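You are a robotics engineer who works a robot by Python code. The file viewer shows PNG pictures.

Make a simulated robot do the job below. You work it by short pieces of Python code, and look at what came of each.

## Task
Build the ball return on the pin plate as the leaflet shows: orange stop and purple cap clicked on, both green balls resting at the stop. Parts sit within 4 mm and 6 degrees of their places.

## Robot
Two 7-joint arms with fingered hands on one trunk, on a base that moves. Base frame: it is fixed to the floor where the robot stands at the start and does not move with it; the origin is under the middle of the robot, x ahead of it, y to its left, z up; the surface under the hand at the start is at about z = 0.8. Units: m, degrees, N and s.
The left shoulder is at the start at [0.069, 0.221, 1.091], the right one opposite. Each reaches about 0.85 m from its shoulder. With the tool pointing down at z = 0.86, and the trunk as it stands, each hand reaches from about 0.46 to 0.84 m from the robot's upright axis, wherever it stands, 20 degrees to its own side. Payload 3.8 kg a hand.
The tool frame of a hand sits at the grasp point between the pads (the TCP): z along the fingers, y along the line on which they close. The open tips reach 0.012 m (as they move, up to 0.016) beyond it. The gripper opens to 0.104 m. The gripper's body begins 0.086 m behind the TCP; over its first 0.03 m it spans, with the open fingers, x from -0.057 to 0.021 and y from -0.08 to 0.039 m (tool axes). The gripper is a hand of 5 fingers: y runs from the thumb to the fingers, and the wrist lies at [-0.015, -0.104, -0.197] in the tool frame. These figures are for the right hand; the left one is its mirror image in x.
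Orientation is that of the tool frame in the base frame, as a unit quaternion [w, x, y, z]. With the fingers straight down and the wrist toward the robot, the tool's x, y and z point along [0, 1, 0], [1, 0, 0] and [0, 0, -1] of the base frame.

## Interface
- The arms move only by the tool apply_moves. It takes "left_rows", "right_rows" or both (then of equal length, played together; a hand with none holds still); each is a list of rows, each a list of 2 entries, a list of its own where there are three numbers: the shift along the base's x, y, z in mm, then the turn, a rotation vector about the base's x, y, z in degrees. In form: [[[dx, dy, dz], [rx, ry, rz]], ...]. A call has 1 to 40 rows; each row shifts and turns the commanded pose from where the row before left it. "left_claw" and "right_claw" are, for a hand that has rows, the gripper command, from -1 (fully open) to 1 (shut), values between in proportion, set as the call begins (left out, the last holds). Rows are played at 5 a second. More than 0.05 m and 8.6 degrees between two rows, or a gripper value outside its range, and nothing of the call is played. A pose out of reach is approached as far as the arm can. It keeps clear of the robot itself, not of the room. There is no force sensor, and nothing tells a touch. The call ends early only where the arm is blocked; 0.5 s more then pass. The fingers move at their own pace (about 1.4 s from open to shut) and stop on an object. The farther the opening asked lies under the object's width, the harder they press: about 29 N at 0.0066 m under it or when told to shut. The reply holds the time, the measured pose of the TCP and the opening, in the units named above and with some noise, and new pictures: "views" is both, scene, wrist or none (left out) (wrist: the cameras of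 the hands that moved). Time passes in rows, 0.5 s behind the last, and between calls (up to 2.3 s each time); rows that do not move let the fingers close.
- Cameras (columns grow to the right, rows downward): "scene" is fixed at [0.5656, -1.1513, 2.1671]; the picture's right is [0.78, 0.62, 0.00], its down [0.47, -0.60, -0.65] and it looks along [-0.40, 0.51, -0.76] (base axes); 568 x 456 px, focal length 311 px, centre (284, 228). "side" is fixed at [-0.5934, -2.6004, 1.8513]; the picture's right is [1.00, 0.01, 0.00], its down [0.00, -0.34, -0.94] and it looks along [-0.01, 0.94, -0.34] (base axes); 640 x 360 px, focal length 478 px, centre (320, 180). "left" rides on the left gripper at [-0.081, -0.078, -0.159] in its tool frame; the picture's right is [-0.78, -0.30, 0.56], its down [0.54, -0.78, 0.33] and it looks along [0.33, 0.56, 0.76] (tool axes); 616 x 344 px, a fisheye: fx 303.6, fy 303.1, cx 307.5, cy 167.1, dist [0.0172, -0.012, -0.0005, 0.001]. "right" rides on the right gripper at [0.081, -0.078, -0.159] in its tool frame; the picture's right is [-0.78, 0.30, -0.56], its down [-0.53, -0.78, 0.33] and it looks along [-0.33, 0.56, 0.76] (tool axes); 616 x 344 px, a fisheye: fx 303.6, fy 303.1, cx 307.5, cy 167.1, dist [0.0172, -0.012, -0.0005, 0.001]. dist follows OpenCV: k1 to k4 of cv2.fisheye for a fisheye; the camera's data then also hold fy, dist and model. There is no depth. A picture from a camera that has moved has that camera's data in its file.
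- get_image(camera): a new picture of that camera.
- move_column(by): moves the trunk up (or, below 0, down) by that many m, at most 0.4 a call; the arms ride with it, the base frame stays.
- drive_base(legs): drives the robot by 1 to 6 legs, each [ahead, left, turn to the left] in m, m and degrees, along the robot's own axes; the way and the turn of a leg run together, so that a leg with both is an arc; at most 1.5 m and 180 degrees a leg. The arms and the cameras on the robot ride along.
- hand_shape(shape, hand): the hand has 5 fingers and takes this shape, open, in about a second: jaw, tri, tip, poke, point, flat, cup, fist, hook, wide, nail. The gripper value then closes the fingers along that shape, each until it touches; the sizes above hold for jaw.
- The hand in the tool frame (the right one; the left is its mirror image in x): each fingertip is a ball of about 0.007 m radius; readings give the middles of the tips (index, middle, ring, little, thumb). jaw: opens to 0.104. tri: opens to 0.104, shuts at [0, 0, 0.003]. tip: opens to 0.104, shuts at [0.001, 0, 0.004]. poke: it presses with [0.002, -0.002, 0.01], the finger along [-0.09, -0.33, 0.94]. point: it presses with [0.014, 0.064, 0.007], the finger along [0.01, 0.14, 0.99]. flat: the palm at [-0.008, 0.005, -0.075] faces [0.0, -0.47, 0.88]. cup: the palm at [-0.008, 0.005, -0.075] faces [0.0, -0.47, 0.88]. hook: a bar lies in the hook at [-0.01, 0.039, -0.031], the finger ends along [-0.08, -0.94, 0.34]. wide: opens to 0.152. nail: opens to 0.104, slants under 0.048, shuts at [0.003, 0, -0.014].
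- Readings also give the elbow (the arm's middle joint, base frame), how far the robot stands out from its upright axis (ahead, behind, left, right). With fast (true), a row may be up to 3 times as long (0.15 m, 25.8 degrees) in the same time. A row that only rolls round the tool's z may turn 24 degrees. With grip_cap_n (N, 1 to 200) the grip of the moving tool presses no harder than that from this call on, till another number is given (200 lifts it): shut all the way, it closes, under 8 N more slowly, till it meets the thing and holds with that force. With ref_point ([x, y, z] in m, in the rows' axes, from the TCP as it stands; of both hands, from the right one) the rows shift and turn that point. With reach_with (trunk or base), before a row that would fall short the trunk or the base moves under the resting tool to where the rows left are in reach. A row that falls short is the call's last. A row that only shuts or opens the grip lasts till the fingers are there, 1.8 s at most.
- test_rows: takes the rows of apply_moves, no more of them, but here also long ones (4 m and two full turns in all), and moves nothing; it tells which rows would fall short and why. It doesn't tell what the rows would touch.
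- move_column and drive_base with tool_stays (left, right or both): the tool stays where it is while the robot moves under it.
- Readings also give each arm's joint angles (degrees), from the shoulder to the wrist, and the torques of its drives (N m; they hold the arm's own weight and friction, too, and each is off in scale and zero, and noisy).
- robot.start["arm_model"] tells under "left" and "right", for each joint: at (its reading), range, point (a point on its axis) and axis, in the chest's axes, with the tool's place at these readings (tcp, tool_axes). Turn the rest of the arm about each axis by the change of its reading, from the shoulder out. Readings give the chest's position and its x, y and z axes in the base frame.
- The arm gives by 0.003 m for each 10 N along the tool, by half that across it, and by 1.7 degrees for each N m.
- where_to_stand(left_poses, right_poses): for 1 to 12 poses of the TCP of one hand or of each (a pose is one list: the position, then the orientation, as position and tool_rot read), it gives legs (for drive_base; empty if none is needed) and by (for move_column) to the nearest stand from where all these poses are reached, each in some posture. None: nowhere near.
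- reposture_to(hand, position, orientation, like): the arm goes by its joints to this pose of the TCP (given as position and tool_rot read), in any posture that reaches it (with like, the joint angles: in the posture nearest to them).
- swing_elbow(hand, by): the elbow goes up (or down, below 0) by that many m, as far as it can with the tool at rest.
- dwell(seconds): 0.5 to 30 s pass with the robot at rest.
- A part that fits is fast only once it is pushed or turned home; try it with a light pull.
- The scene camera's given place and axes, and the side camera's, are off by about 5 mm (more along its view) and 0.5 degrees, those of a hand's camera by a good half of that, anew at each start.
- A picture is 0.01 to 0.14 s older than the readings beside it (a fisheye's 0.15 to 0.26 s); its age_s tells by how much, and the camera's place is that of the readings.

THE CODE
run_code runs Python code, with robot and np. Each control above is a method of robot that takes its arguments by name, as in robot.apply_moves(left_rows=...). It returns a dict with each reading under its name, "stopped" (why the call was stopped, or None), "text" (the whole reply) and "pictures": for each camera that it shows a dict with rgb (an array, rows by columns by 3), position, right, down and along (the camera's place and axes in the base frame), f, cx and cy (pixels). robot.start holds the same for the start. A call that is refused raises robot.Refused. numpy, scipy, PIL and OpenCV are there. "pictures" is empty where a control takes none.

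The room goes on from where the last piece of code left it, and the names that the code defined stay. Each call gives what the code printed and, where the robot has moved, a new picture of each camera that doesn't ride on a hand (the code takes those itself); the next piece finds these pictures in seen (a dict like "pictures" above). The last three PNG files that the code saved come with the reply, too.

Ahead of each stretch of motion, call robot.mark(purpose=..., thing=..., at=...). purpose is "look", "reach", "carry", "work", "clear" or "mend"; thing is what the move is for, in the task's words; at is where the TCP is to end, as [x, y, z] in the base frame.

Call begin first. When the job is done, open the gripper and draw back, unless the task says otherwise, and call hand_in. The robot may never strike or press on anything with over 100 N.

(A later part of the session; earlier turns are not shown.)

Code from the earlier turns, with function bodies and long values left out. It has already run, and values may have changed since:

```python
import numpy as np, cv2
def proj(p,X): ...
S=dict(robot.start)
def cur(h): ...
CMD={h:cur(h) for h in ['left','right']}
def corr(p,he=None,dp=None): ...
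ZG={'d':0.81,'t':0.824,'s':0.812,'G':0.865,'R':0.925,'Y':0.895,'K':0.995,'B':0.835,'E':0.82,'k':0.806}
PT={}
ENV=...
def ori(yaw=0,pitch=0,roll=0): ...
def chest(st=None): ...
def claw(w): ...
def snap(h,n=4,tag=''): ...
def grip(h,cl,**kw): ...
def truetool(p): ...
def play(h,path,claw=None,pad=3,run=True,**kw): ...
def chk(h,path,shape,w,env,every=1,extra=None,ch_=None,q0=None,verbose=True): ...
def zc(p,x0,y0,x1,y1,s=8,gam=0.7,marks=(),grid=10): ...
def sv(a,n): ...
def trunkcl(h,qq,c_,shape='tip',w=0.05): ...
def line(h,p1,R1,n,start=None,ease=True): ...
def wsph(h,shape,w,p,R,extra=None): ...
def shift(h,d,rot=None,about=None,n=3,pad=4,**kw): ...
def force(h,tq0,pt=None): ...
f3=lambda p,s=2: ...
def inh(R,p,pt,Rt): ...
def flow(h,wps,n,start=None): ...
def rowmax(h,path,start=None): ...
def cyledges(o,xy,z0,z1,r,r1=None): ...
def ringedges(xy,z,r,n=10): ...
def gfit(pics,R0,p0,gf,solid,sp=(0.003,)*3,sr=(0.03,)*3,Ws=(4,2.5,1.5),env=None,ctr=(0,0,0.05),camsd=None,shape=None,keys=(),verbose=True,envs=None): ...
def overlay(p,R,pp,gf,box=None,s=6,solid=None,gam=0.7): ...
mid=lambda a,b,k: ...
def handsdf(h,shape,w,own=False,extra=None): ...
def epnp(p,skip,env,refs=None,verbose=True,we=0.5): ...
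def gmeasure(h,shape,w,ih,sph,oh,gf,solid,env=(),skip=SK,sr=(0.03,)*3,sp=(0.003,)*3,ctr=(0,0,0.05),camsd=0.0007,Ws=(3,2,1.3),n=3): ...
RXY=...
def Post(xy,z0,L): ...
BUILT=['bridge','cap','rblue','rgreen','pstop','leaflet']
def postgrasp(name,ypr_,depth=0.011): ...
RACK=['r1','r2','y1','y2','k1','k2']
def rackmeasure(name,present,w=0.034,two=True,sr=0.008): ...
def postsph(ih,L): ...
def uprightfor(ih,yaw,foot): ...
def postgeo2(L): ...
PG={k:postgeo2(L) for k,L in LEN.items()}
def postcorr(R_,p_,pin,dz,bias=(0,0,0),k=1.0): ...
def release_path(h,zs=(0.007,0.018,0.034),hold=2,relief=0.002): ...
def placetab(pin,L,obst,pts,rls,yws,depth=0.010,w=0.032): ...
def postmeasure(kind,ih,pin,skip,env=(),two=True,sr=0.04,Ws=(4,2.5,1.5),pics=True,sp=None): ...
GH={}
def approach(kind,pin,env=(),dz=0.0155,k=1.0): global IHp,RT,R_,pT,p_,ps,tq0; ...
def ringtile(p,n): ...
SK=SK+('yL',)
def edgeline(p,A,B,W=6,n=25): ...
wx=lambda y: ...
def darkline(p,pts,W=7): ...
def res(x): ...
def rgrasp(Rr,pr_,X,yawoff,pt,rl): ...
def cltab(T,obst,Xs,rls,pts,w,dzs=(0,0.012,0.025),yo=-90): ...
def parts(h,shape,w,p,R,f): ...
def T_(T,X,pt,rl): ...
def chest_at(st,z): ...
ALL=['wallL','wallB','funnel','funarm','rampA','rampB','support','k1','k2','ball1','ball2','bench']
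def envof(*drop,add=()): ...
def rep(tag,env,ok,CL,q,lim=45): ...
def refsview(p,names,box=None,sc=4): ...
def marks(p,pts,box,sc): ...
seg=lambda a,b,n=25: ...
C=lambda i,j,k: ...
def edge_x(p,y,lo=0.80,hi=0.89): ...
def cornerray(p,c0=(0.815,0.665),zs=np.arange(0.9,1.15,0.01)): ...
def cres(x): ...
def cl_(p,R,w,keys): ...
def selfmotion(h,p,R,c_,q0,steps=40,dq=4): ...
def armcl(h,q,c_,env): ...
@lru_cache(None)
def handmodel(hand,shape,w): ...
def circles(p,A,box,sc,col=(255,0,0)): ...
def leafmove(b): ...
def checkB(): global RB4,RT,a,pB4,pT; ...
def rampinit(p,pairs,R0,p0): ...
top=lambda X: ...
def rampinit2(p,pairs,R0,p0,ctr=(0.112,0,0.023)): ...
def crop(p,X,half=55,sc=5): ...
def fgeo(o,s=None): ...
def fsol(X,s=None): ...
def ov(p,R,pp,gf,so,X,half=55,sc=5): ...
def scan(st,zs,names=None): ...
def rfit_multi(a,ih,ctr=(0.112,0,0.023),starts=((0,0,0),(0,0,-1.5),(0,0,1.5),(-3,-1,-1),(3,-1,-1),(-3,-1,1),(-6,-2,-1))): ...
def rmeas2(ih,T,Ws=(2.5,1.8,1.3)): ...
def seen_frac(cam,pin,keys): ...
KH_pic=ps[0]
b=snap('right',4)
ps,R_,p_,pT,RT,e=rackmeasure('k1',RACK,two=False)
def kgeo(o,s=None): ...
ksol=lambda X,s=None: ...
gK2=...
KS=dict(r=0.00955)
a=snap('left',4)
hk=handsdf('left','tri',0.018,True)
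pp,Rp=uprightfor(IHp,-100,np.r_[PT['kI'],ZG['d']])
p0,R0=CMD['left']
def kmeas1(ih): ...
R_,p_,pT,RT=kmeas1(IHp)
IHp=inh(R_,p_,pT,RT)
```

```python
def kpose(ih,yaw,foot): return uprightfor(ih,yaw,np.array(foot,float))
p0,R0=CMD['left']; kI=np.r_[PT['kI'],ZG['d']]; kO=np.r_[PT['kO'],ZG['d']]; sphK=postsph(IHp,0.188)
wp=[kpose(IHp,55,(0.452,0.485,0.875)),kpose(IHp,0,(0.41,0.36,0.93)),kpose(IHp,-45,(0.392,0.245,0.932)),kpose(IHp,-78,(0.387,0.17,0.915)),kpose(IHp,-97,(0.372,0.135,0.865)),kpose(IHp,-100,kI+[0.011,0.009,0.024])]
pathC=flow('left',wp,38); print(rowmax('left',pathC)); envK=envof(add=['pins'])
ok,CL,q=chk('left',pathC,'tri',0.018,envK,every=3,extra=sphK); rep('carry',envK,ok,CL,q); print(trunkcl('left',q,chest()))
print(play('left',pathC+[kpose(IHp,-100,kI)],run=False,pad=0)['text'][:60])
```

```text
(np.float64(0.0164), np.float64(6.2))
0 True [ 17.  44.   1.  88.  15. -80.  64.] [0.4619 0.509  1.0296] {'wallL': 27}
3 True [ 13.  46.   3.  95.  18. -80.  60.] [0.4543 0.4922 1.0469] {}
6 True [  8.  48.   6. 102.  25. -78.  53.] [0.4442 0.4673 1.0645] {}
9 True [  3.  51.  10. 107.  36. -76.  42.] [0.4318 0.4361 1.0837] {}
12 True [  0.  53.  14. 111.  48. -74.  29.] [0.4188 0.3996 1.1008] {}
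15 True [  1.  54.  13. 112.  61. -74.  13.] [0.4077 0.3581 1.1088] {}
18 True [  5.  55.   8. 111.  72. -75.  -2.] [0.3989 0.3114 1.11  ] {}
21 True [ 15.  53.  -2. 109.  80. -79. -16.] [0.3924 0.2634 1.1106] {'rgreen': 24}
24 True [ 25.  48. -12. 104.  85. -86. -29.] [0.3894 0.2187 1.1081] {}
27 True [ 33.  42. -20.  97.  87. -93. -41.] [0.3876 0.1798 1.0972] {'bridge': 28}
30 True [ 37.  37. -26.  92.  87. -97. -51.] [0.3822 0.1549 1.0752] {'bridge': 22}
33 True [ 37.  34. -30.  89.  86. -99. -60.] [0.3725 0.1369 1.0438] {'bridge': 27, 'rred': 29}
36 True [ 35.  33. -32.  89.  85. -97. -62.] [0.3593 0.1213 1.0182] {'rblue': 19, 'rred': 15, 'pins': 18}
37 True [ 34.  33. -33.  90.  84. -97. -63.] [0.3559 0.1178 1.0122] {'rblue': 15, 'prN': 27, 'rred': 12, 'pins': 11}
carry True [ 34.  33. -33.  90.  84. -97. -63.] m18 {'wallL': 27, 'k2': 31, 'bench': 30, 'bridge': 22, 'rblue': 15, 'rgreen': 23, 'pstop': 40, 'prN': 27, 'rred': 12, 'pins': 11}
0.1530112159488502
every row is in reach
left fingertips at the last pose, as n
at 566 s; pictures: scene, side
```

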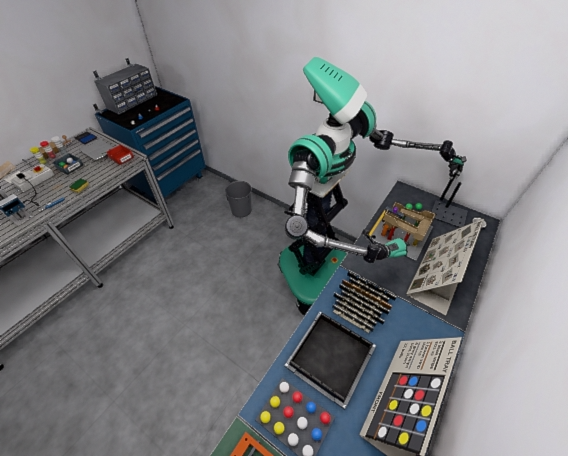

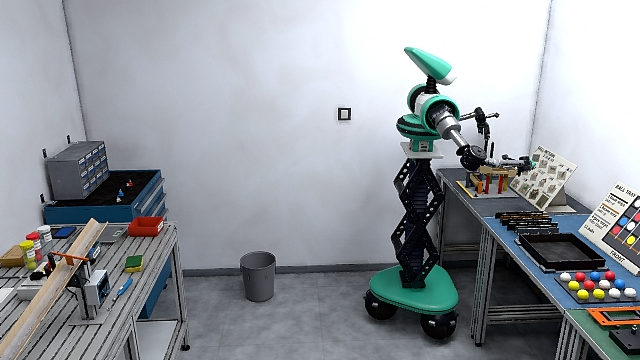

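```python
r=play('left',pathC,pad=2)
def kmeas(ih,pin,Ws=(7,4,2.5,1.5),sr=0.04,two=True):
    sph_=postsph(ih,0.188); R_,p_,ps,pT,RT=gmeasure('left','tri',0.018,ih,sph_,'right' if two else None,kgeo,ksol,env=[ENV['cap'],ENV['pstop']],skip=SK+(pin,),sr=(sr,sr,0.0001),sp=(0.001,0.001,0.0006),ctr=(0,0,GH['k']),Ws=Ws,camsd=0.0004)
    P=np.r_[PT[pin],ZG['d']]; print('  foot - pin',((p_-P)*1000).round(1),'axis',R_[:,2].round(3),'grasp in tool',(RT.T@(p_+R_[:,2]*GH['k']-pT)*1000).round(1),ps[0]['tips'][[0,1,4]].tolist())
    T=[]
    for p in ps:
        uv=proj(corr(p),p_).astype(int); x0=int(np.clip(uv[0]-30,0,556)); y0=int(np.clip(uv[1]-35,0,284)); T.append(overlay(p,R_,p_,kgeo,(x0,y0,x0+60,y0+60),9,ksol))
    sv(np.hstack(T),'a.png'); sv(np.vstack([p['rgb'] for p in ps]),'b.png'); return R_,p_,ps,pT,RT
R_,p_,ps,pT,RT=kmeas(IHp,'kI')
```

```text
left t 574.5 pos [0.357  0.1167 1.0144] err mm [ 1.1 -1.1  2.2] rot err [-0.3  0.1  0.4] w 0.0088 q [34.1, 32.6, -32.4, 89.6, 84.3, -96.8, -62.2] elbow [0.1226, 0.3482, 1.1481] tq [13.31, 2.53, 6.57, 5.89, 1.0, 0.33, 0.04] stopped None
   epnp left ['kO'] [157, 106, 29, 21, 23, 78, 105] [ 1.78  0.59 -0.6   0.28 -0.03  0.27] res 0.39
   epnp right ['kO'] [125, 100, 119, 54, 62, 47, 189, 250] [-0.1   2.22 -0.65  0.02  0.11  0.14] res 0.42
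  fit n [122, 36] rms 0.48 d mm [-0.4  1.2  0.5] deg [ 0.56  1.38 -0.  ] sd [0.2 0.5 0.8] [0.18 0.1  0.01] [-0.7  0.   0. ]
  foot - pin [ 6.3 10.2 25.2] axis [ 0.026 -0.003  1.   ] grasp in tool [-0.2  0.6  3.7] [[-0.0091, 0.013, 0.0047], [0.0083, 0.0135, 0.0041], [0.0013, -0.0138, 0.0031]]
at 575 s; pictures: scene, side, a.png, b.png
```

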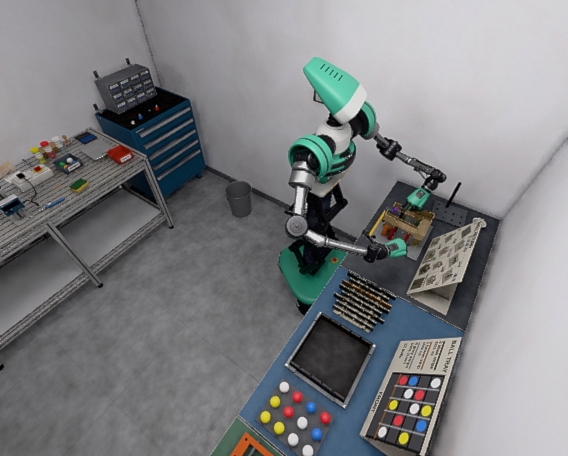

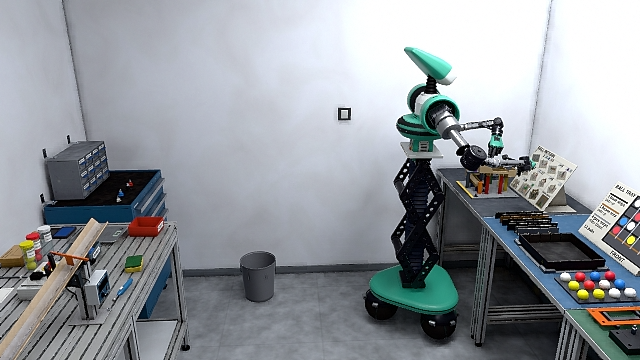

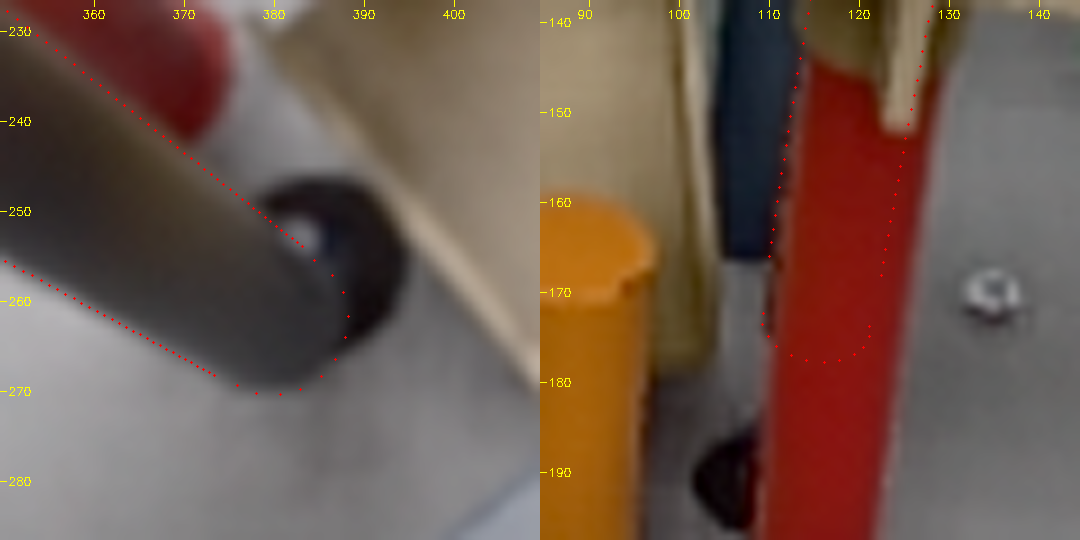

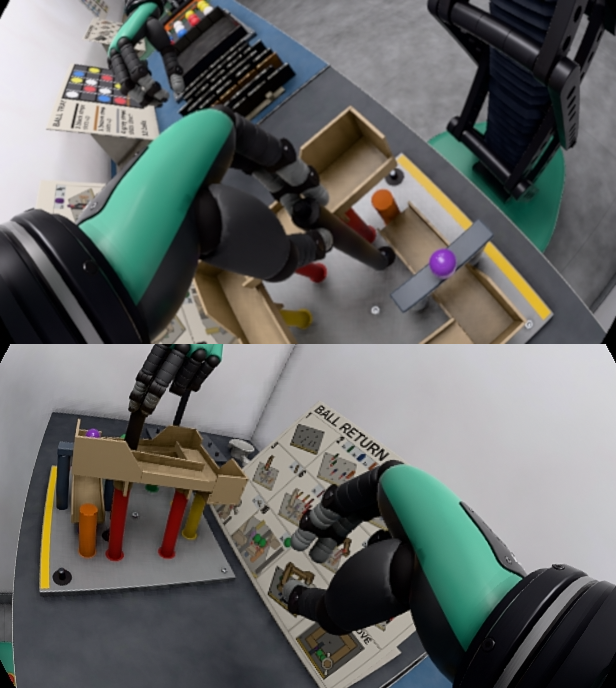

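```python
def discfit(p,pin,R_,p_,r0=0.013):
    c=corr(p); P=np.r_[PT[pin],ZG['d']]; g=np.array(ringedges(np.zeros(2),0,r0,20)); post=lambda X:np.hypot(*((X-p_)@R_)[...,:2].T).T-0.0115+10*(((X-p_)@R_)[...,2]<-0.001)
    env=[post]+[ENV[k] for k in ('rblue','prN','rred','bridge')]
    gf=lambda o,s:np.array(ringedges(np.zeros(2),0,(s or dict(r=r0))['r'],20))
    Rk,pk,ob,sh=gfit([p],np.eye(3),P,gf,lambda X,s=None:np.zeros(X.shape[:-1],bool),sp=(0.002,0.002,0.00001),sr=(1e-4,)*3,Ws=(2,1.3),envs=[env],ctr=(0,0,0),shape=dict(r=r0),keys=('r',),verbose=False)
    print('  disc seen at',((pk-P)*1000).round(2),'r',round(sh['r']*1000,2),'n',len(ob[0]['I'])); return pk-P
print(proj(corr(ps[0]),np.array([kI,kI+[0,0,0.012]])))
d=discfit(ps[0],'kI',R_,p_)
g=lambda o,s=None:np.array(ringedges(np.zeros(2),0,0.013,20)+ringedges(np.zeros(2),0.012,0.003,8))
sv(overlay(ps[0],np.eye(3),kI,g,(365,235,405,275),18),'a.png')
```

```text
[[384.5154 256.3446]
 [382.5047 254.4796]]
  disc seen at [-0.53 -0.21  0.  ] r 12.93 n 13
at 575 s; pictures: a.png
```

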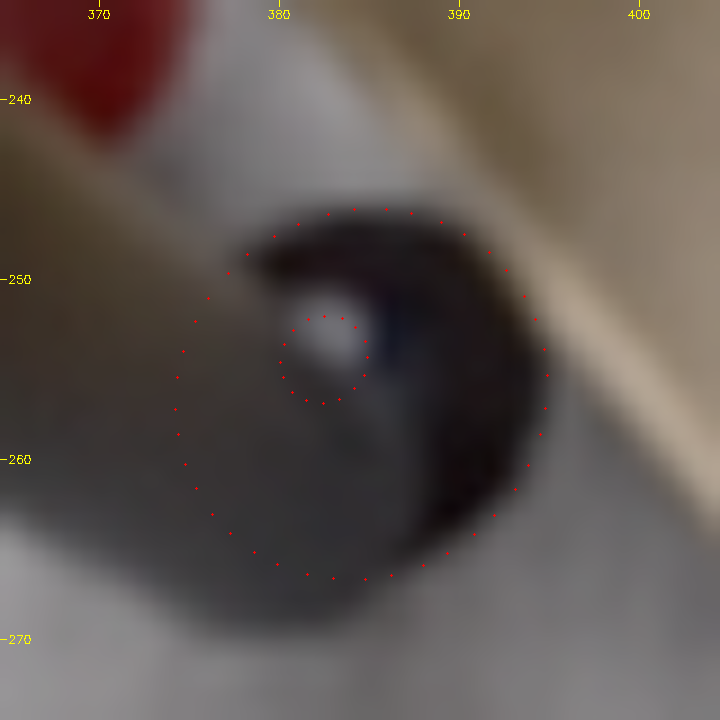

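```python
IHp=inh(R_,p_,pT,RT); bias=np.array([-0.0003,-0.0001,0])
p1,R1=postcorr(R_,p_,'kI',0.0145,bias=bias+[0.0006,0.0006,0])
play('left',line('left',p1,R1,5),pad=3); tq0=np.array(S['left_joint torques'])
R_,p_,ps,pT,RT=kmeas(IHp,'kI'); d=discfit(ps[0],'kI',R_,p_)
```

```text
left t 576.2 pos [0.3453 0.1077 1.0019] err mm [-0.  -0.9  0.4] rot err [-0.1 -0.1  0.2] w 0.0088 q [31.2, 33.3, -32.7, 93.3, 82.9, -94.1, -62.1] elbow [0.1144, 0.3517, 1.142] tq [12.67, 1.22, 6.86, 5.89, 0.88, 0.35, 0.13] stopped None
   epnp left ['kO'] [133, 127, 8, 22, 28, 55, 102] [ 1.4   0.27 -0.7   0.28 -0.07  0.23] res 0.43
   epnp right ['kO'] [124, 94, 124, 54, 62, 47, 190, 250] [-0.25  2.09 -0.91  0.04  0.12  0.12] res 0.42
  fit n [122, 38] rms 0.56 d mm [-0.3  0.1 -0. ] deg [ 2.19  0.65 -0.  ] sd [0.2 0.4 0.5] [0.17 0.11 0.01] [-0.9  0.   0. ]
  foot - pin [-1.9  7.4 14.9] axis [ 0.007 -0.039  0.999] grasp in tool [-0.5  0.6  3.8] [[-0.0091, 0.013, 0.0047], [0.0079, 0.0127, 0.0045], [-0.0001, -0.0134, 0.0028]]
Traceback (most recent call last):
  File "code373", line 4, in <module>
    R_,p_,ps,pT,RT=kmeas(IHp,'kI'); d=discfit(ps[0],'kI',R_,p_)
                                      ~~~~~~~^^^^^^^^^^^^^^^^^^
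  File "code372", line 6, in discfit
    print('  disc seen at',((pk-P)*1000).round(2),'r',round(sh['r']*1000,2),'n',len(ob[0]['I'])); return pk-P
                                                                                    ~~~~~^^^^^
TypeError: 'NoneType' object is not subscriptable
at 576 s; pictures: scene, side, a.png, b.png
```

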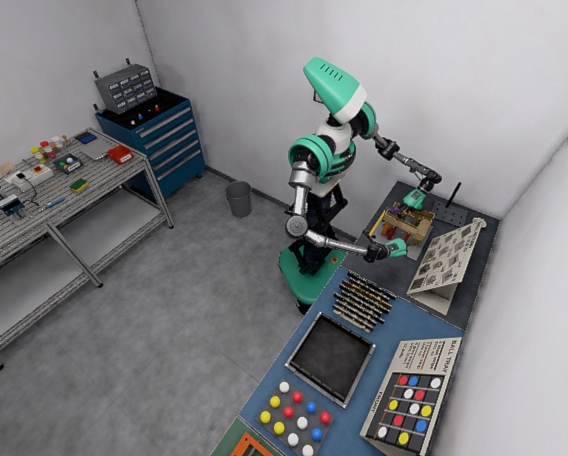

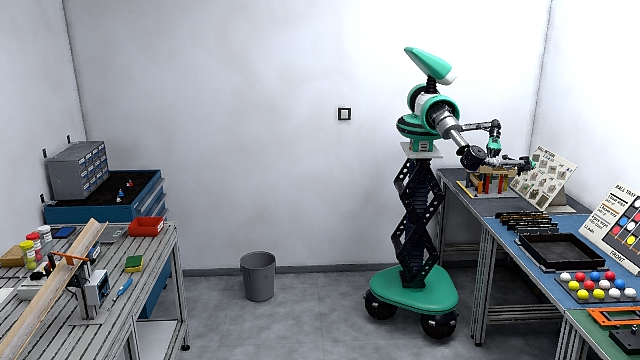

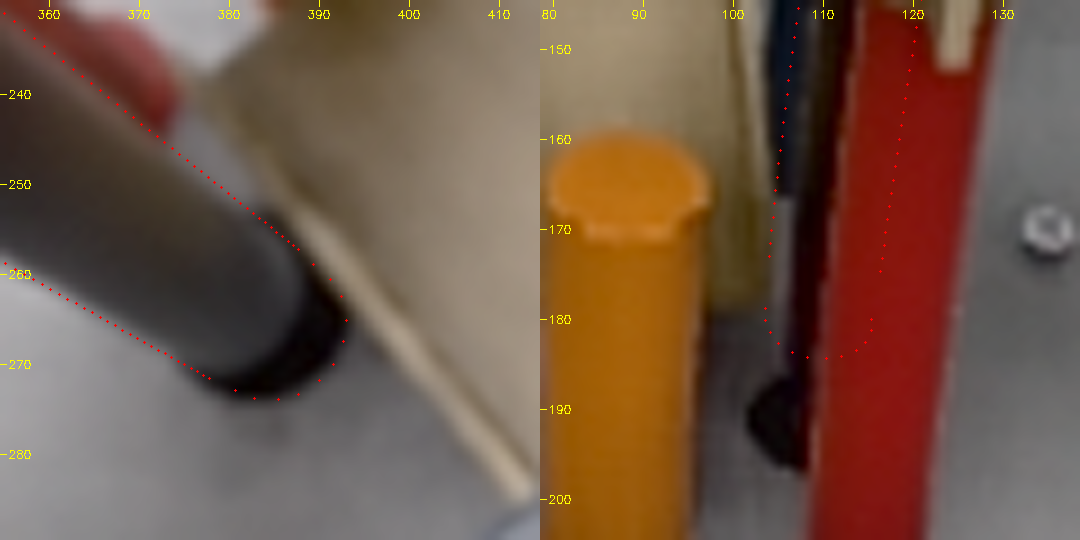

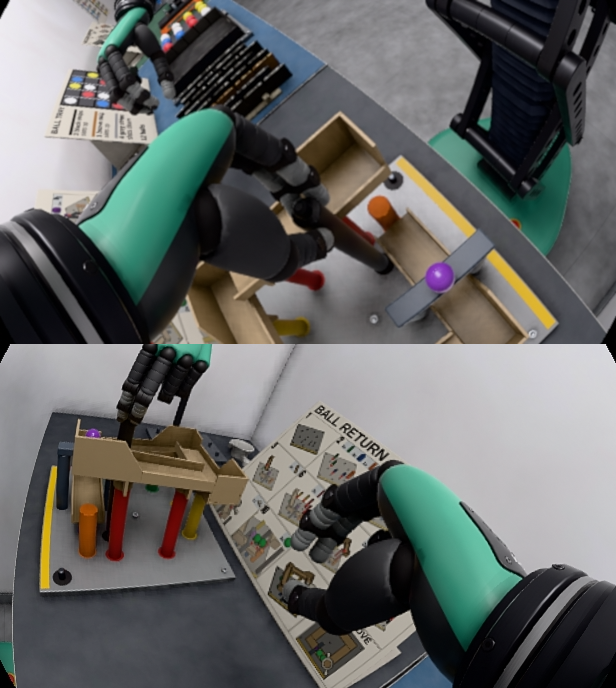

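```python
R_,p_,ps,pT,RT=kmeas(IHp,'kI',Ws=(2.2,1.6,1.3))
```

```text
epnp left ['kO'] [134, 127, 8, 22, 29, 55, 101] [ 1.4   0.27 -0.69  0.28 -0.08  0.23] res 0.43
   epnp right ['kO'] [123, 94, 124, 53, 63, 48, 190, 250] [-0.25  2.03 -0.91  0.04  0.12  0.11] res 0.42
  fit n [121, 46] rms 0.38 d mm [-0.3  0.3  0.5] deg [-0.08 -0.26 -0.  ] sd [0.2 0.4 0.7] [0.17 0.09 0.01] [-0.4  0.   0. ]
  foot - pin [ 0.8  0.7 15.3] axis [-0.009  0.001  1.   ] grasp in tool [-0.7  0.4  3.3] [[-0.0091, 0.013, 0.0047], [0.0079, 0.0127, 0.0045], [-0.0001, -0.0134, 0.0028]]
at 576 s; pictures: a.png, b.png
```

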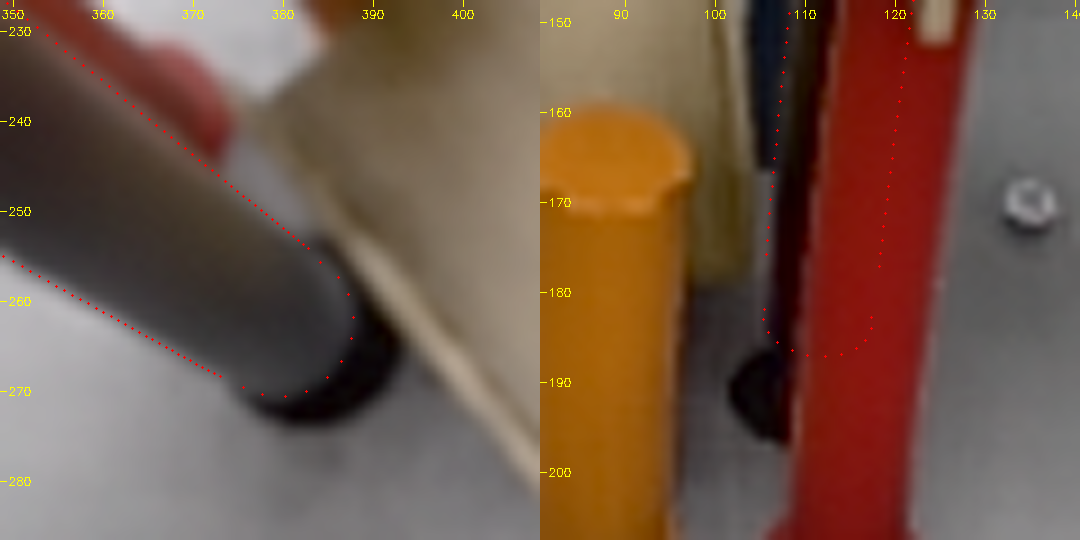

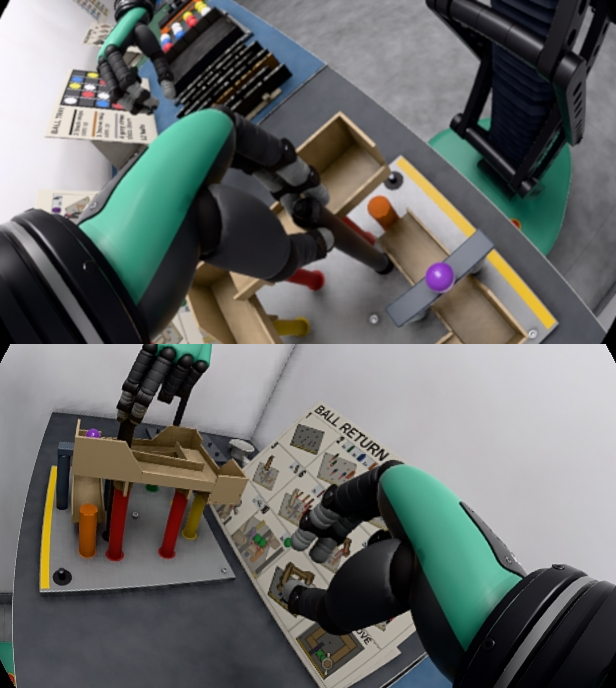

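```python
IHp=inh(R_,p_,pT,RT); p0,R0=CMD['left']; d=np.array([-0.0012,-0.0006,0])
play('left',[(p0+d*0.8-[0,0,0.0015],R0),(p0+d-[0,0,0.004],R0),(p0+d-[0,0,0.007],R0)],pad=2); print('F',force('left',tq0))
R_,p_,ps,pT,RT=kmeas(IHp,'kI',Ws=(2.2,1.6,1.3))
```

```text
left t 577.6 pos [0.3457 0.1079 0.9962] err mm [ 1.6 -0.1  1.7] rot err [-0.1 -0.1  0.2] w 0.0088 q [30.5, 33.3, -32.9, 92.8, 82.5, -93.4, -62.9] elbow [0.1124, 0.3509, 1.1388] tq [12.51, 1.08, 6.35, 6.0, 0.84, 0.38, 0.12] stopped None
F [0.1 0.4 0.6]
   epnp left ['kO'] [136, 124, 6, 24, 27, 50, 104] [ 0.63  0.17 -0.57  0.2  -0.07  0.13] res 0.41
   epnp right ['kO'] [118, 95, 124, 54, 63, 47, 190, 251] [-0.13  2.12 -0.76  0.04  0.11  0.11] res 0.42
  fit n [116, 33] rms 0.43 d mm [-0.1  0.2  0.5] deg [-0.    0.02 -0.  ] sd [0.2 0.5 0.7] [0.2  0.1  0.01] [-0.4  0.  -0. ]
  foot - pin [-0.6  0.8  8.2] axis [-0.008  0.003  1.   ] grasp in tool [-0.8  0.2  2.8] [[-0.0091, 0.013, 0.0047], [0.0079, 0.0127, 0.0045], [-0.0001, -0.0134, 0.0028]]
at 578 s; pictures: scene, side, a.png, b.png
```

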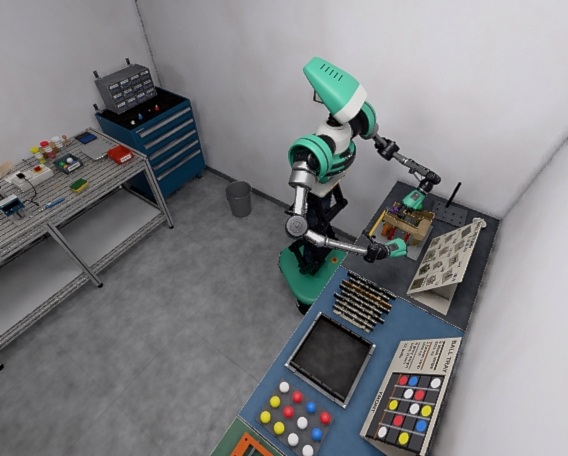

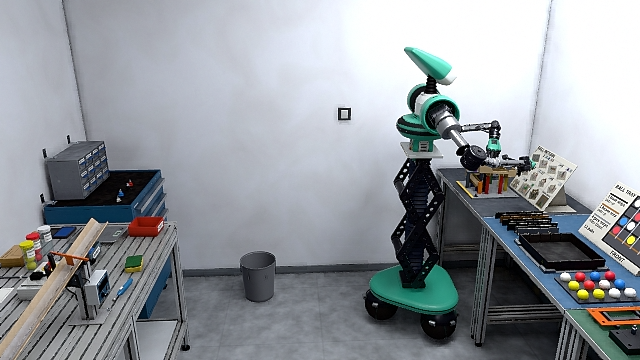

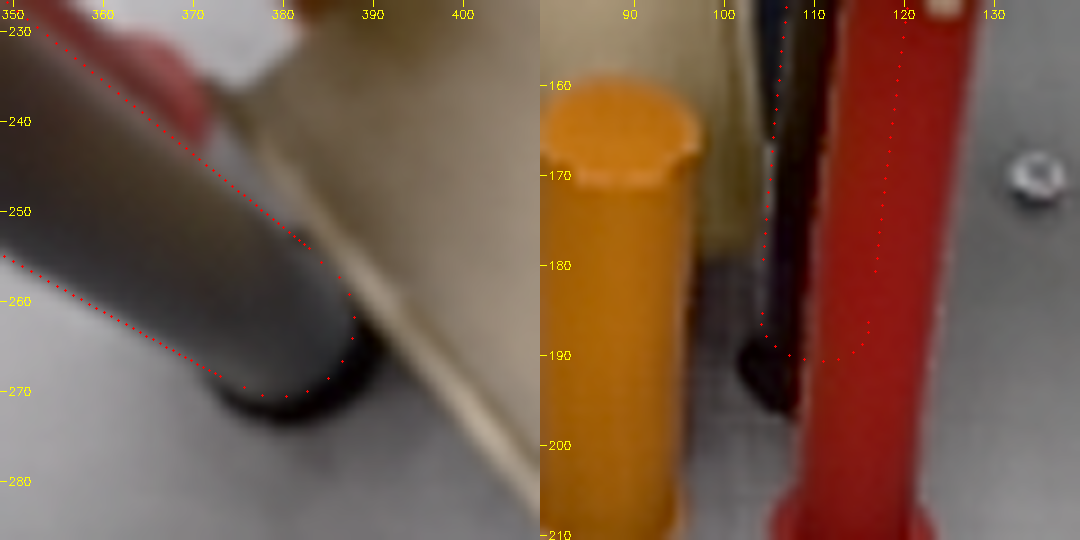

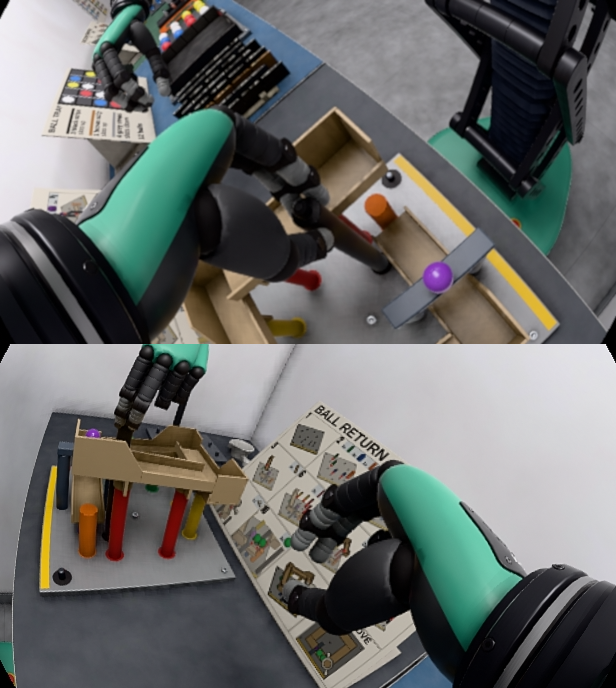

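```python
IHp=inh(R_,p_,pT,RT); z0=cur('left')[0][2]
robot.mark(purpose='work',thing='black post',at=(CMD['left'][0]-[0,0,0.008]).tolist())
shift('left',[0.0008,-0.0006,-0.0103],n=4,pad=3); print('F',force('left',tq0),'tcp dz',round((cur('left')[0][2]-z0)*1000,1))
R_,p_,ps,pT,RT=kmeas(IHp,'kI',Ws=(1.8,1.3))
```

```text
left t 579.1 pos [0.3465 0.1061 0.9879] err mm [ 1.6 -1.3  3.7] rot err [-0.4 -0.3  0.2] w 0.0088 q [30.4, 32.8, -33.3, 91.6, 82.0, -92.7, -63.9] elbow [0.1133, 0.3485, 1.1375] tq [10.95, 2.32, 4.96, 5.37, 0.31, 0.29, -0.03] stopped None
F [ 0.1 -0.1  4.4] tcp dz -8.3
   epnp left ['kO'] [136, 126, 24, 27, 47, 105] [ 2.07  0.8   0.32  0.37 -0.1   0.06] res 0.44
   epnp right ['kO'] [123, 96, 116, 53, 63, 48, 189, 249] [-0.24  2.19 -0.95  0.05  0.13  0.09] res 0.42
  fit n [118, 37] rms 0.42 d mm [-0.1  0.1  0.3] deg [ 0.35  0.4  -0.  ] sd [0.2 0.4 0.6] [0.23 0.12 0.01] [-0.9  0.   0. ]
  foot - pin [-0.3  0.5  0.2] axis [-0.003 -0.002  1.   ] grasp in tool [-1.   0.2  2.5] [[-0.0091, 0.013, 0.0047], [0.0096, 0.0119, 0.0043], [-0.0001, -0.0134, 0.0028]]
at 579 s; pictures: scene, side, a.png, b.png
```

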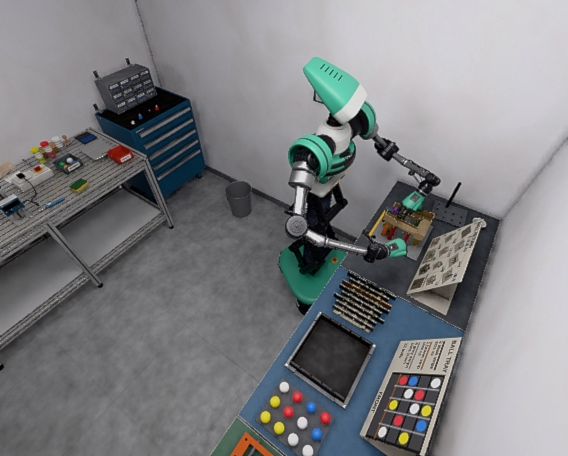

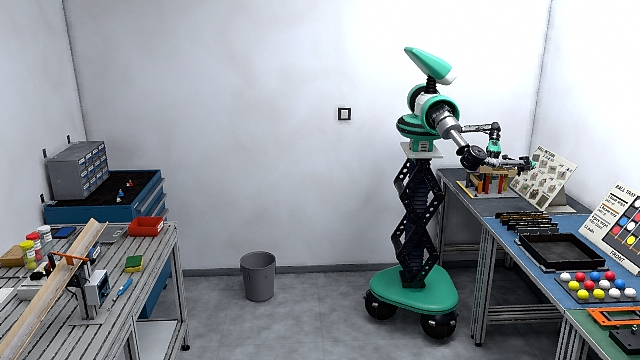

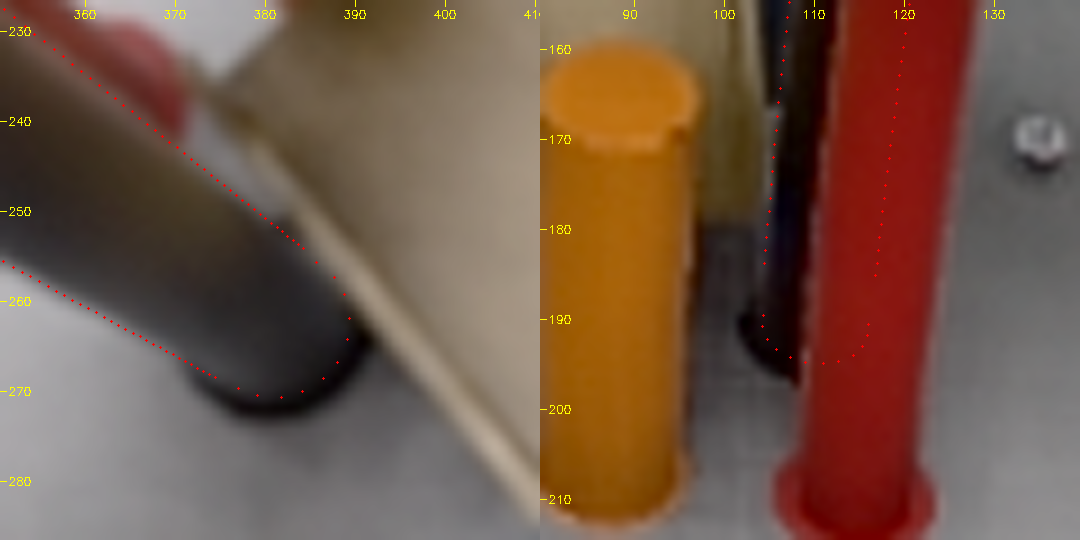

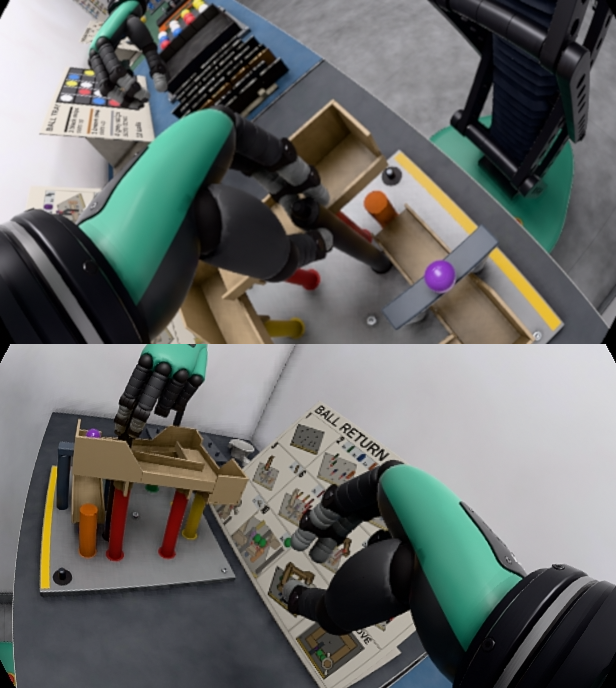

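```python
ENV['pkI']=Post(PT['kI'],ZG['d'],0.188); BUILT.append('pkI'); SK=tuple(SK)+('kI',)
RXY['k2']=gK2[:2]; ENV['k2']=Post(gK2[:2],0.808,0.188)
pg,Rg=postgrasp('k2',(52,0,-13),0.0134); p0,R0=CMD['left']
rp=release_path('left',zs=(0.009,0.021,0.038),hold=2,relief=0.003)
wp=[(p0+[0.008,0.02,0.072],mid(R0,ori(-60,0,-12),0.3)),(np.array([0.41,0.26,1.08]),ori(-25,0,-12)),(np.array([0.485,0.44,1.08]),ori(35,0,-13)),(pg+[-0.005,-0.012,0.066],Rg),(pg+[0,0,0.04],Rg)]
pathK=flow('left',wp,32,start=rp[-1]); print(rowmax('left',pathK,rp[-1])); envP=envof()
ok1,CL1,q=chk('left',rp[1:],'tri',0.032,envP,verbose=False); rep('rel',envP,ok1,CL1,q)
ok,CL,q=chk('left',pathK+line('left',pg,Rg,3,start=pathK[-1]),'tri',0.034,envP,verbose=False,q0=q); rep('go',envP,ok,CL,q)
t=play('left',rp[4:]+pathK+[(pg,Rg)],run=False,pad=0)['text']; print(t[:30])
assert ok and t.startswith('every') and CL.min()>0.005 and CL1.min()>0.002 and CL[:,0].min()>0.012
robot.mark(purpose='clear',thing='black post',at=[float(v) for v in rp[-1][0]])
r=play('left',rp,claw=claw(0.034),pad=0)
robot.mark(purpose='reach',thing='black post',at=[float(v) for v in pg])
r=play('left',pathK,pad=3)
def krack(nm,w=0.034,sr=0.006):
    a=snap('left',4)
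    R_,p_,ob,_=gfit([a],np.eye(3),np.r_[RXY[nm],0.808],kgeo,ksol,sp=(0.002,0.002,0.0001),sr=(sr,sr,0.0001),Ws=(3,2,1.5),envs=[[handsdf('left','tri',w,True)]],ctr=(0,0,0.01))
    pT,RT=truetool(a)[:2]; g=p_+R_[:,2]*GH['k']; e=g-pT-RT@[0,0.0005,0.0037]; print('  grasp',g.round(4),'- tips',(e*1000).round(1),'in tool',(RT.T@(g-pT)*1000).round(1)); sv(overlay(a,R_,p_,kgeo,solid=ksol),'c.png'); return a,R_,p_,pT,RT,e
a,R_,p_,pT,RT,e=krack('k2'); sv(f3(a),'b.png'); b=snap('right',2); sv(zc(b,30,0,270,260,4),'a.png')
```

```text
(np.float64(0.0204), np.float64(7.4))
rel True [ 33.  34. -32.  95.  84. -96. -60.] m19 {'prN': 40, 'rred': 13, 'pkI': 6}
go True [ 25.  44.  -7.  70.  24. -61.  51.] m54 {'wallL': 17, 'k2': 7, 'rred': 44, 'pkI': 17}
every row is in reach
left fin
left t 580.6 pos [0.3458 0.1073 1.022 ] err mm [ 0.9 -0.1 -0.2] rot err [-0.2 -0.1  0.2] w 0.0337 q [32.3, 33.6, -31.9, 95.0, 83.9, -95.7, -59.9] elbow [0.1202, 0.3511, 1.1463] tq [13.66, 0.93, 6.43, 5.51, 0.76, 0.36, 0.01] stopped None
left t 587.8 pos [0.5093 0.5207 1.0284] err mm [-0.6 -0.2  2.2] rot err [ 0.1 -0.1 -0.1] w 0.0336 q [25.6, 45.5, -4.7, 75.0, 25.3, -66.7, 50.5] elbow [0.078, 0.4089, 1.1743] tq [12.05, 9.72, 6.05, 7.12, -0.26, 0.75, 0.1] stopped None
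  fit n [128] rms 0.28 d mm [-0.6 -0.8 -0. ] deg [-0.38 -0.01 -0.  ] sd [0.2 0.4 0.1] [0.14 0.09 0.01] []
  grasp [0.5103 0.521  0.9826] - tips [  0.5   0.5 -40.5] in tool [ 9.1  1.2 43.2]
at 588 s; pictures: scene, side, c.png, b.png, a.png
```

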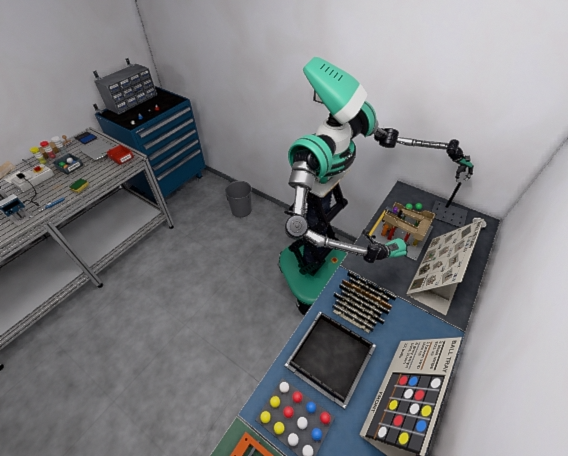

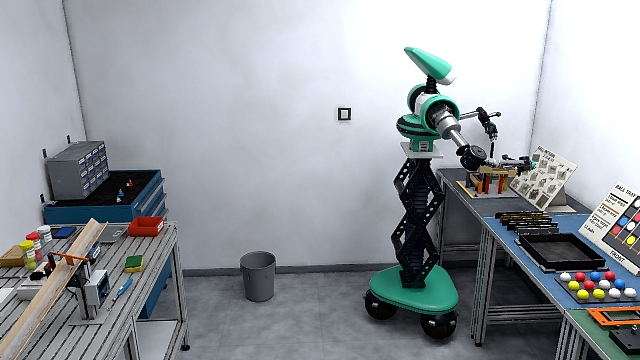

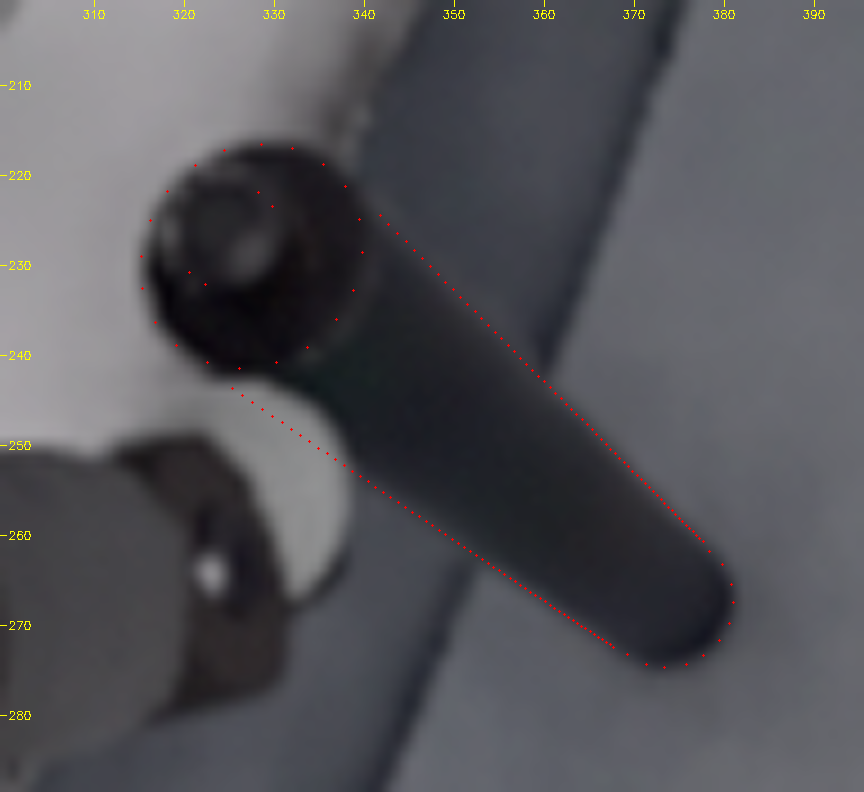

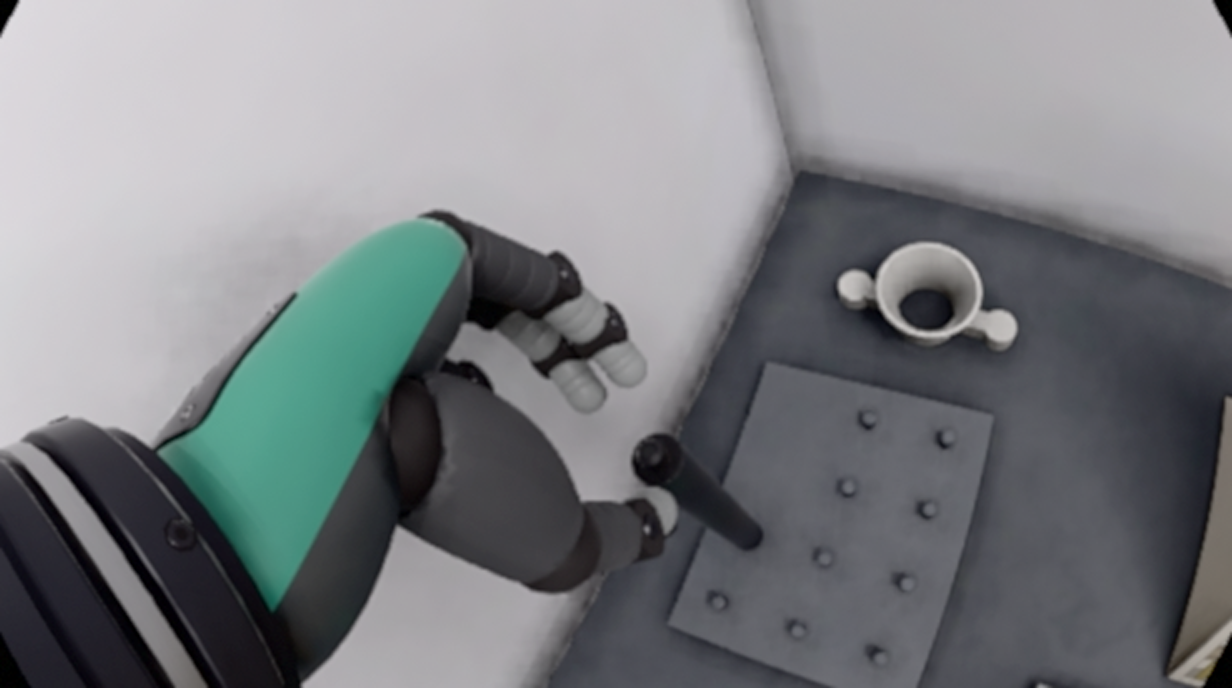

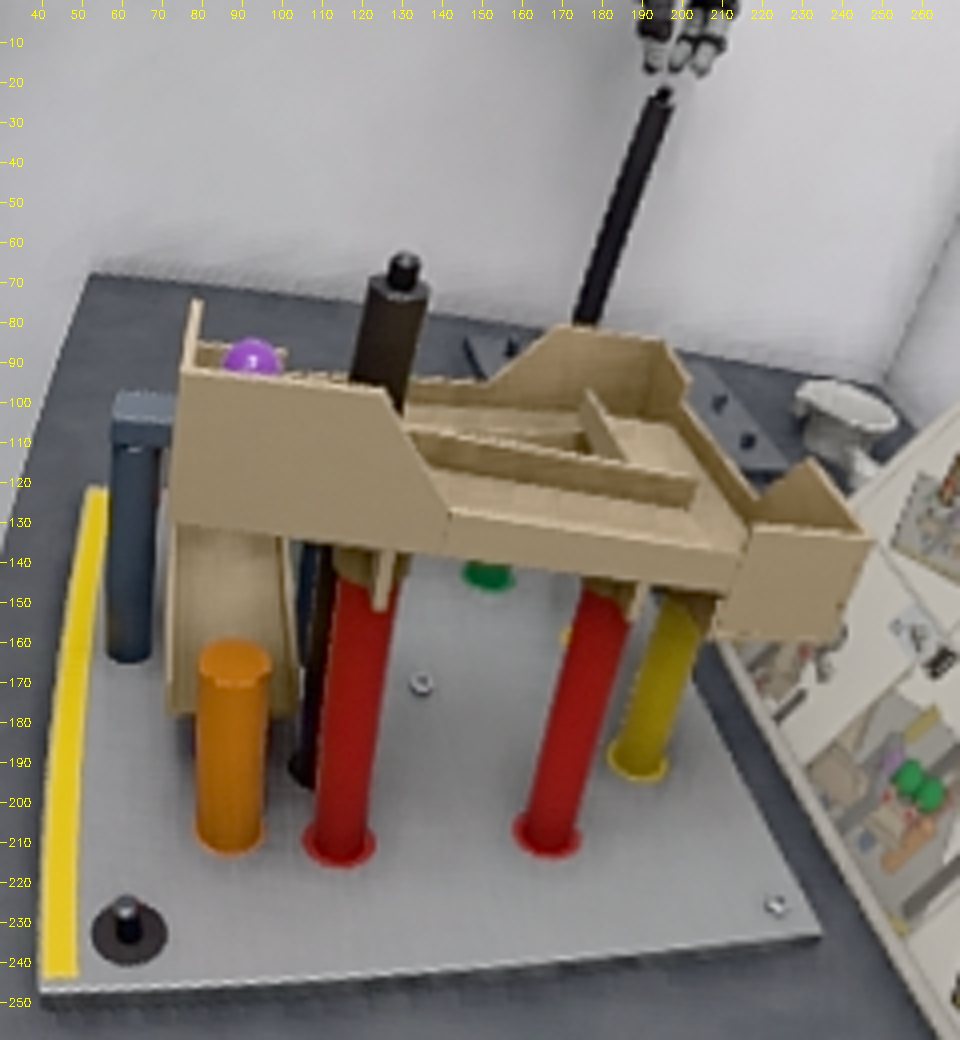

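```python
p0,R0=CMD['left']; play('left',flow('left',[(p0+[e[0]*0.8,e[1]*0.8,e[2]*0.5],R0),(p0+e,R0)],7),pad=2)
a,R_,p_,pT,RT,e=krack('k2'); assert np.linalg.norm(e[:2])<0.0022 and abs(e[2])<0.003
grip('left',claw(0.002),grip_cap_n=11)
a,R_,p_,pT,RT,e=krack('k2',0.018,0.015); IHp=inh(R_,p_,pT,RT); RACK.remove('k2'); ALL.remove('k2'); assert S['left_grip_width']>0.008
pp,Rp=kpose(IHp,-66,kO); p0,R0=CMD['left']
robot.mark(purpose='carry',thing='black post',at=pp.tolist())
play('left',[(p0+[0,0,z],R0) for z in (0.003,0.008,0.016,0.027,0.04)],pad=2)
R_,p_,pT,RT=kmeas1(IHp); IHp=inh(R_,p_,pT,RT); sphK=postsph(IHp,0.188)
wp=[kpose(IHp,42,(0.50,0.49,0.885)),kpose(IHp,-5,(0.45,0.34,0.965)),kpose(IHp,-45,(0.412,0.17,0.985)),kpose(IHp,-65,(0.40,0.06,0.983)),kpose(IHp,-70,(0.365,0.008,0.965)),kpose(IHp,-68,(0.31,0.0,0.91)),kpose(IHp,-66,(0.275,0.012,0.865)),kpose(IHp,-66,kO+[-0.002,-0.004,0.026])]
pathC=flow('left',wp,46); print(rowmax('left',pathC)); envK=envof(add=['pins'])
AR=wsph('right','tri',0.02,*CMD['right']); envK['rhand']=lambda X:(np.linalg.norm(X[:,None]-AR[None,:,:3],axis=2)-AR[:,3]).min(1)
ok,CL,q=chk('left',pathC+[(pp,Rp)],'tri',0.018,envK,every=4,extra=sphK); rep('carry',envK,ok,CL[:-1],q,lim=70); print(trunkcl('left',q,chest()))
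print(play('left',pathC[1::2]+[(pp,Rp)],run=False,pad=0)['text'][:200])
```

```text
left t 589.7 pos [0.5098 0.52   0.985 ] err mm [-0.6 -1.4 -0.7] rot err [ 0.1 -0.1 -0.1] w 0.0336 q [24.5, 43.1, -5.7, 70.5, 23.4, -61.1, 50.6] elbow [0.0751, 0.3993, 1.1631] tq [12.59, 9.84, 6.24, 6.86, -0.24, 0.71, 0.12] stopped None
  fit n [121] rms 0.32 d mm [-0.3 -0.6  0. ] deg [-0.49 -0.07  0.  ] sd [0.1 0.3 0.1] [0.14 0.07 0.01] []
  grasp [0.5104 0.5216 0.9826] - tips [-0.4  1.5  0.1] in tool [1.2 1.4 3.3]
grip 0.0124 [[-0.0094, 0.0129, 0.0037], [0.0098, 0.0123, 0.0038], [0.0245, -0.0073, -0.0577], [0.0357, -0.0089, -0.0643], [0.0001, -0.0163, 0.0032]] None
  fit n [118] rms 0.36 d mm [-0.8 -1.   0. ] deg [ 0.08 -0.3   0.  ] sd [0.1 0.3 0.1] [0.15 0.09 0.01] []
  grasp [0.5092 0.5195 0.9826] - tips [-1.7 -0.8  0.2] in tool [ 0.8 -1.2  3.3]
left t 592.6 pos [0.5108 0.5214 1.0271] err mm [0.4 0.  1.4] rot err [ 0.1 -0.  -0.1] w 0.0117 q [26.3, 44.9, -4.6, 74.1, 24.8, -66.6, 50.0] elbow [0.0818, 0.4057, 1.1724] tq [13.4, 9.41, 5.93, 6.61, -0.25, 0.96, 0.06] stopped None
  fit n [123] rms 0.42 d mm [1.2 1.  0.1] deg [-1.65  0.23  0.  ] sd [0.2 0.4 0.3] [0.17 0.09 0.01] []
  axis [-0.001  0.027  1.   ] foot [0.5122 0.516  0.8475] [[-0.0094, 0.0129, 0.0037], [0.0082, 0.0115, 0.0041], [-0.0001, -0.0152, 0.0034]]
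(np.float64(0.0252), np.float64(4.6))
0 True [ 26.  45.  -4.  75.  26. -67.  49.] [0.5093 0.5182 1.03  ] {'wallL': 19}
4 True [ 23.  48.  -3.  82.  30. -69.  45.] [0.502  0.4971 1.0562] {}
8 True [ 20.  51.  -1.  90.  39. -71.  36.] [0.4896 0.4617 1.0848] {}
12 True [ 18.  53.   2.  97.  51. -74.  25.] [0.4725 0.4134 1.1155] {}
16 True [ 19.  54.   1. 102.  62. -77.  13.] [0.4534 0.3537 1.1397] {}
20 True [ 24.  52.  -4. 106.  70. -81.   3.] [0.4348 0.2837 1.1532] {}
24 True [ 32.  46. -12. 107.  75. -86.  -4.] [0.4177 0.2058 1.1618] {}
28 True [ 40.  38. -22. 105.  77. -90. -11.] [0.4076 0.1254 1.1625] {}
32 True [ 46.  28. -30. 101.  77. -92. -15.] [0.3953 0.0462 1.1591] {'rred': 22}
36 True [ 38.  28. -35. 112.  72. -88. -11.] [0.3396 0.0029 1.1203] {}
40 True [ 25.  34. -36. 122.  66. -81.  -9.] [0.2872 0.0053 1.0643] {'rred': 25}
44 True [ 17.  38. -36. 123.  64. -75. -12.] [0.272  0.0193 1.0215] {'rred': 15, 'pins': 19}
46 True [ 16.  38. -37. 119.  63. -72. -16.] [0.2741 0.0244 0.9875] {'bench': 6, 'rred': 10, 'pins': -11}
carry True [ 16.  38. -37. 119.  63. -72. -16.] m25 {'wallL': 19, 'bench': 32, 'rblue': 54, 'rgreen': 44, 'pstop': 41, 'prF': 48, 'prN': 52, 'ryel': 53, 'rred': 13, 'pkI': 41, 'pins': 10}
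0.1037543750839802
every row is in reach
left fingertips at the last pose, as now bent (base frame): [[0.271, 0.008, 0.987], [0.286, 0.015, 0.983], [0.308, 0.044, 1.046], [0.32, 0.049, 1.05], [0.268, 0.037, 0.986]]
at 593 s; pictures: scene, side, c.png
```

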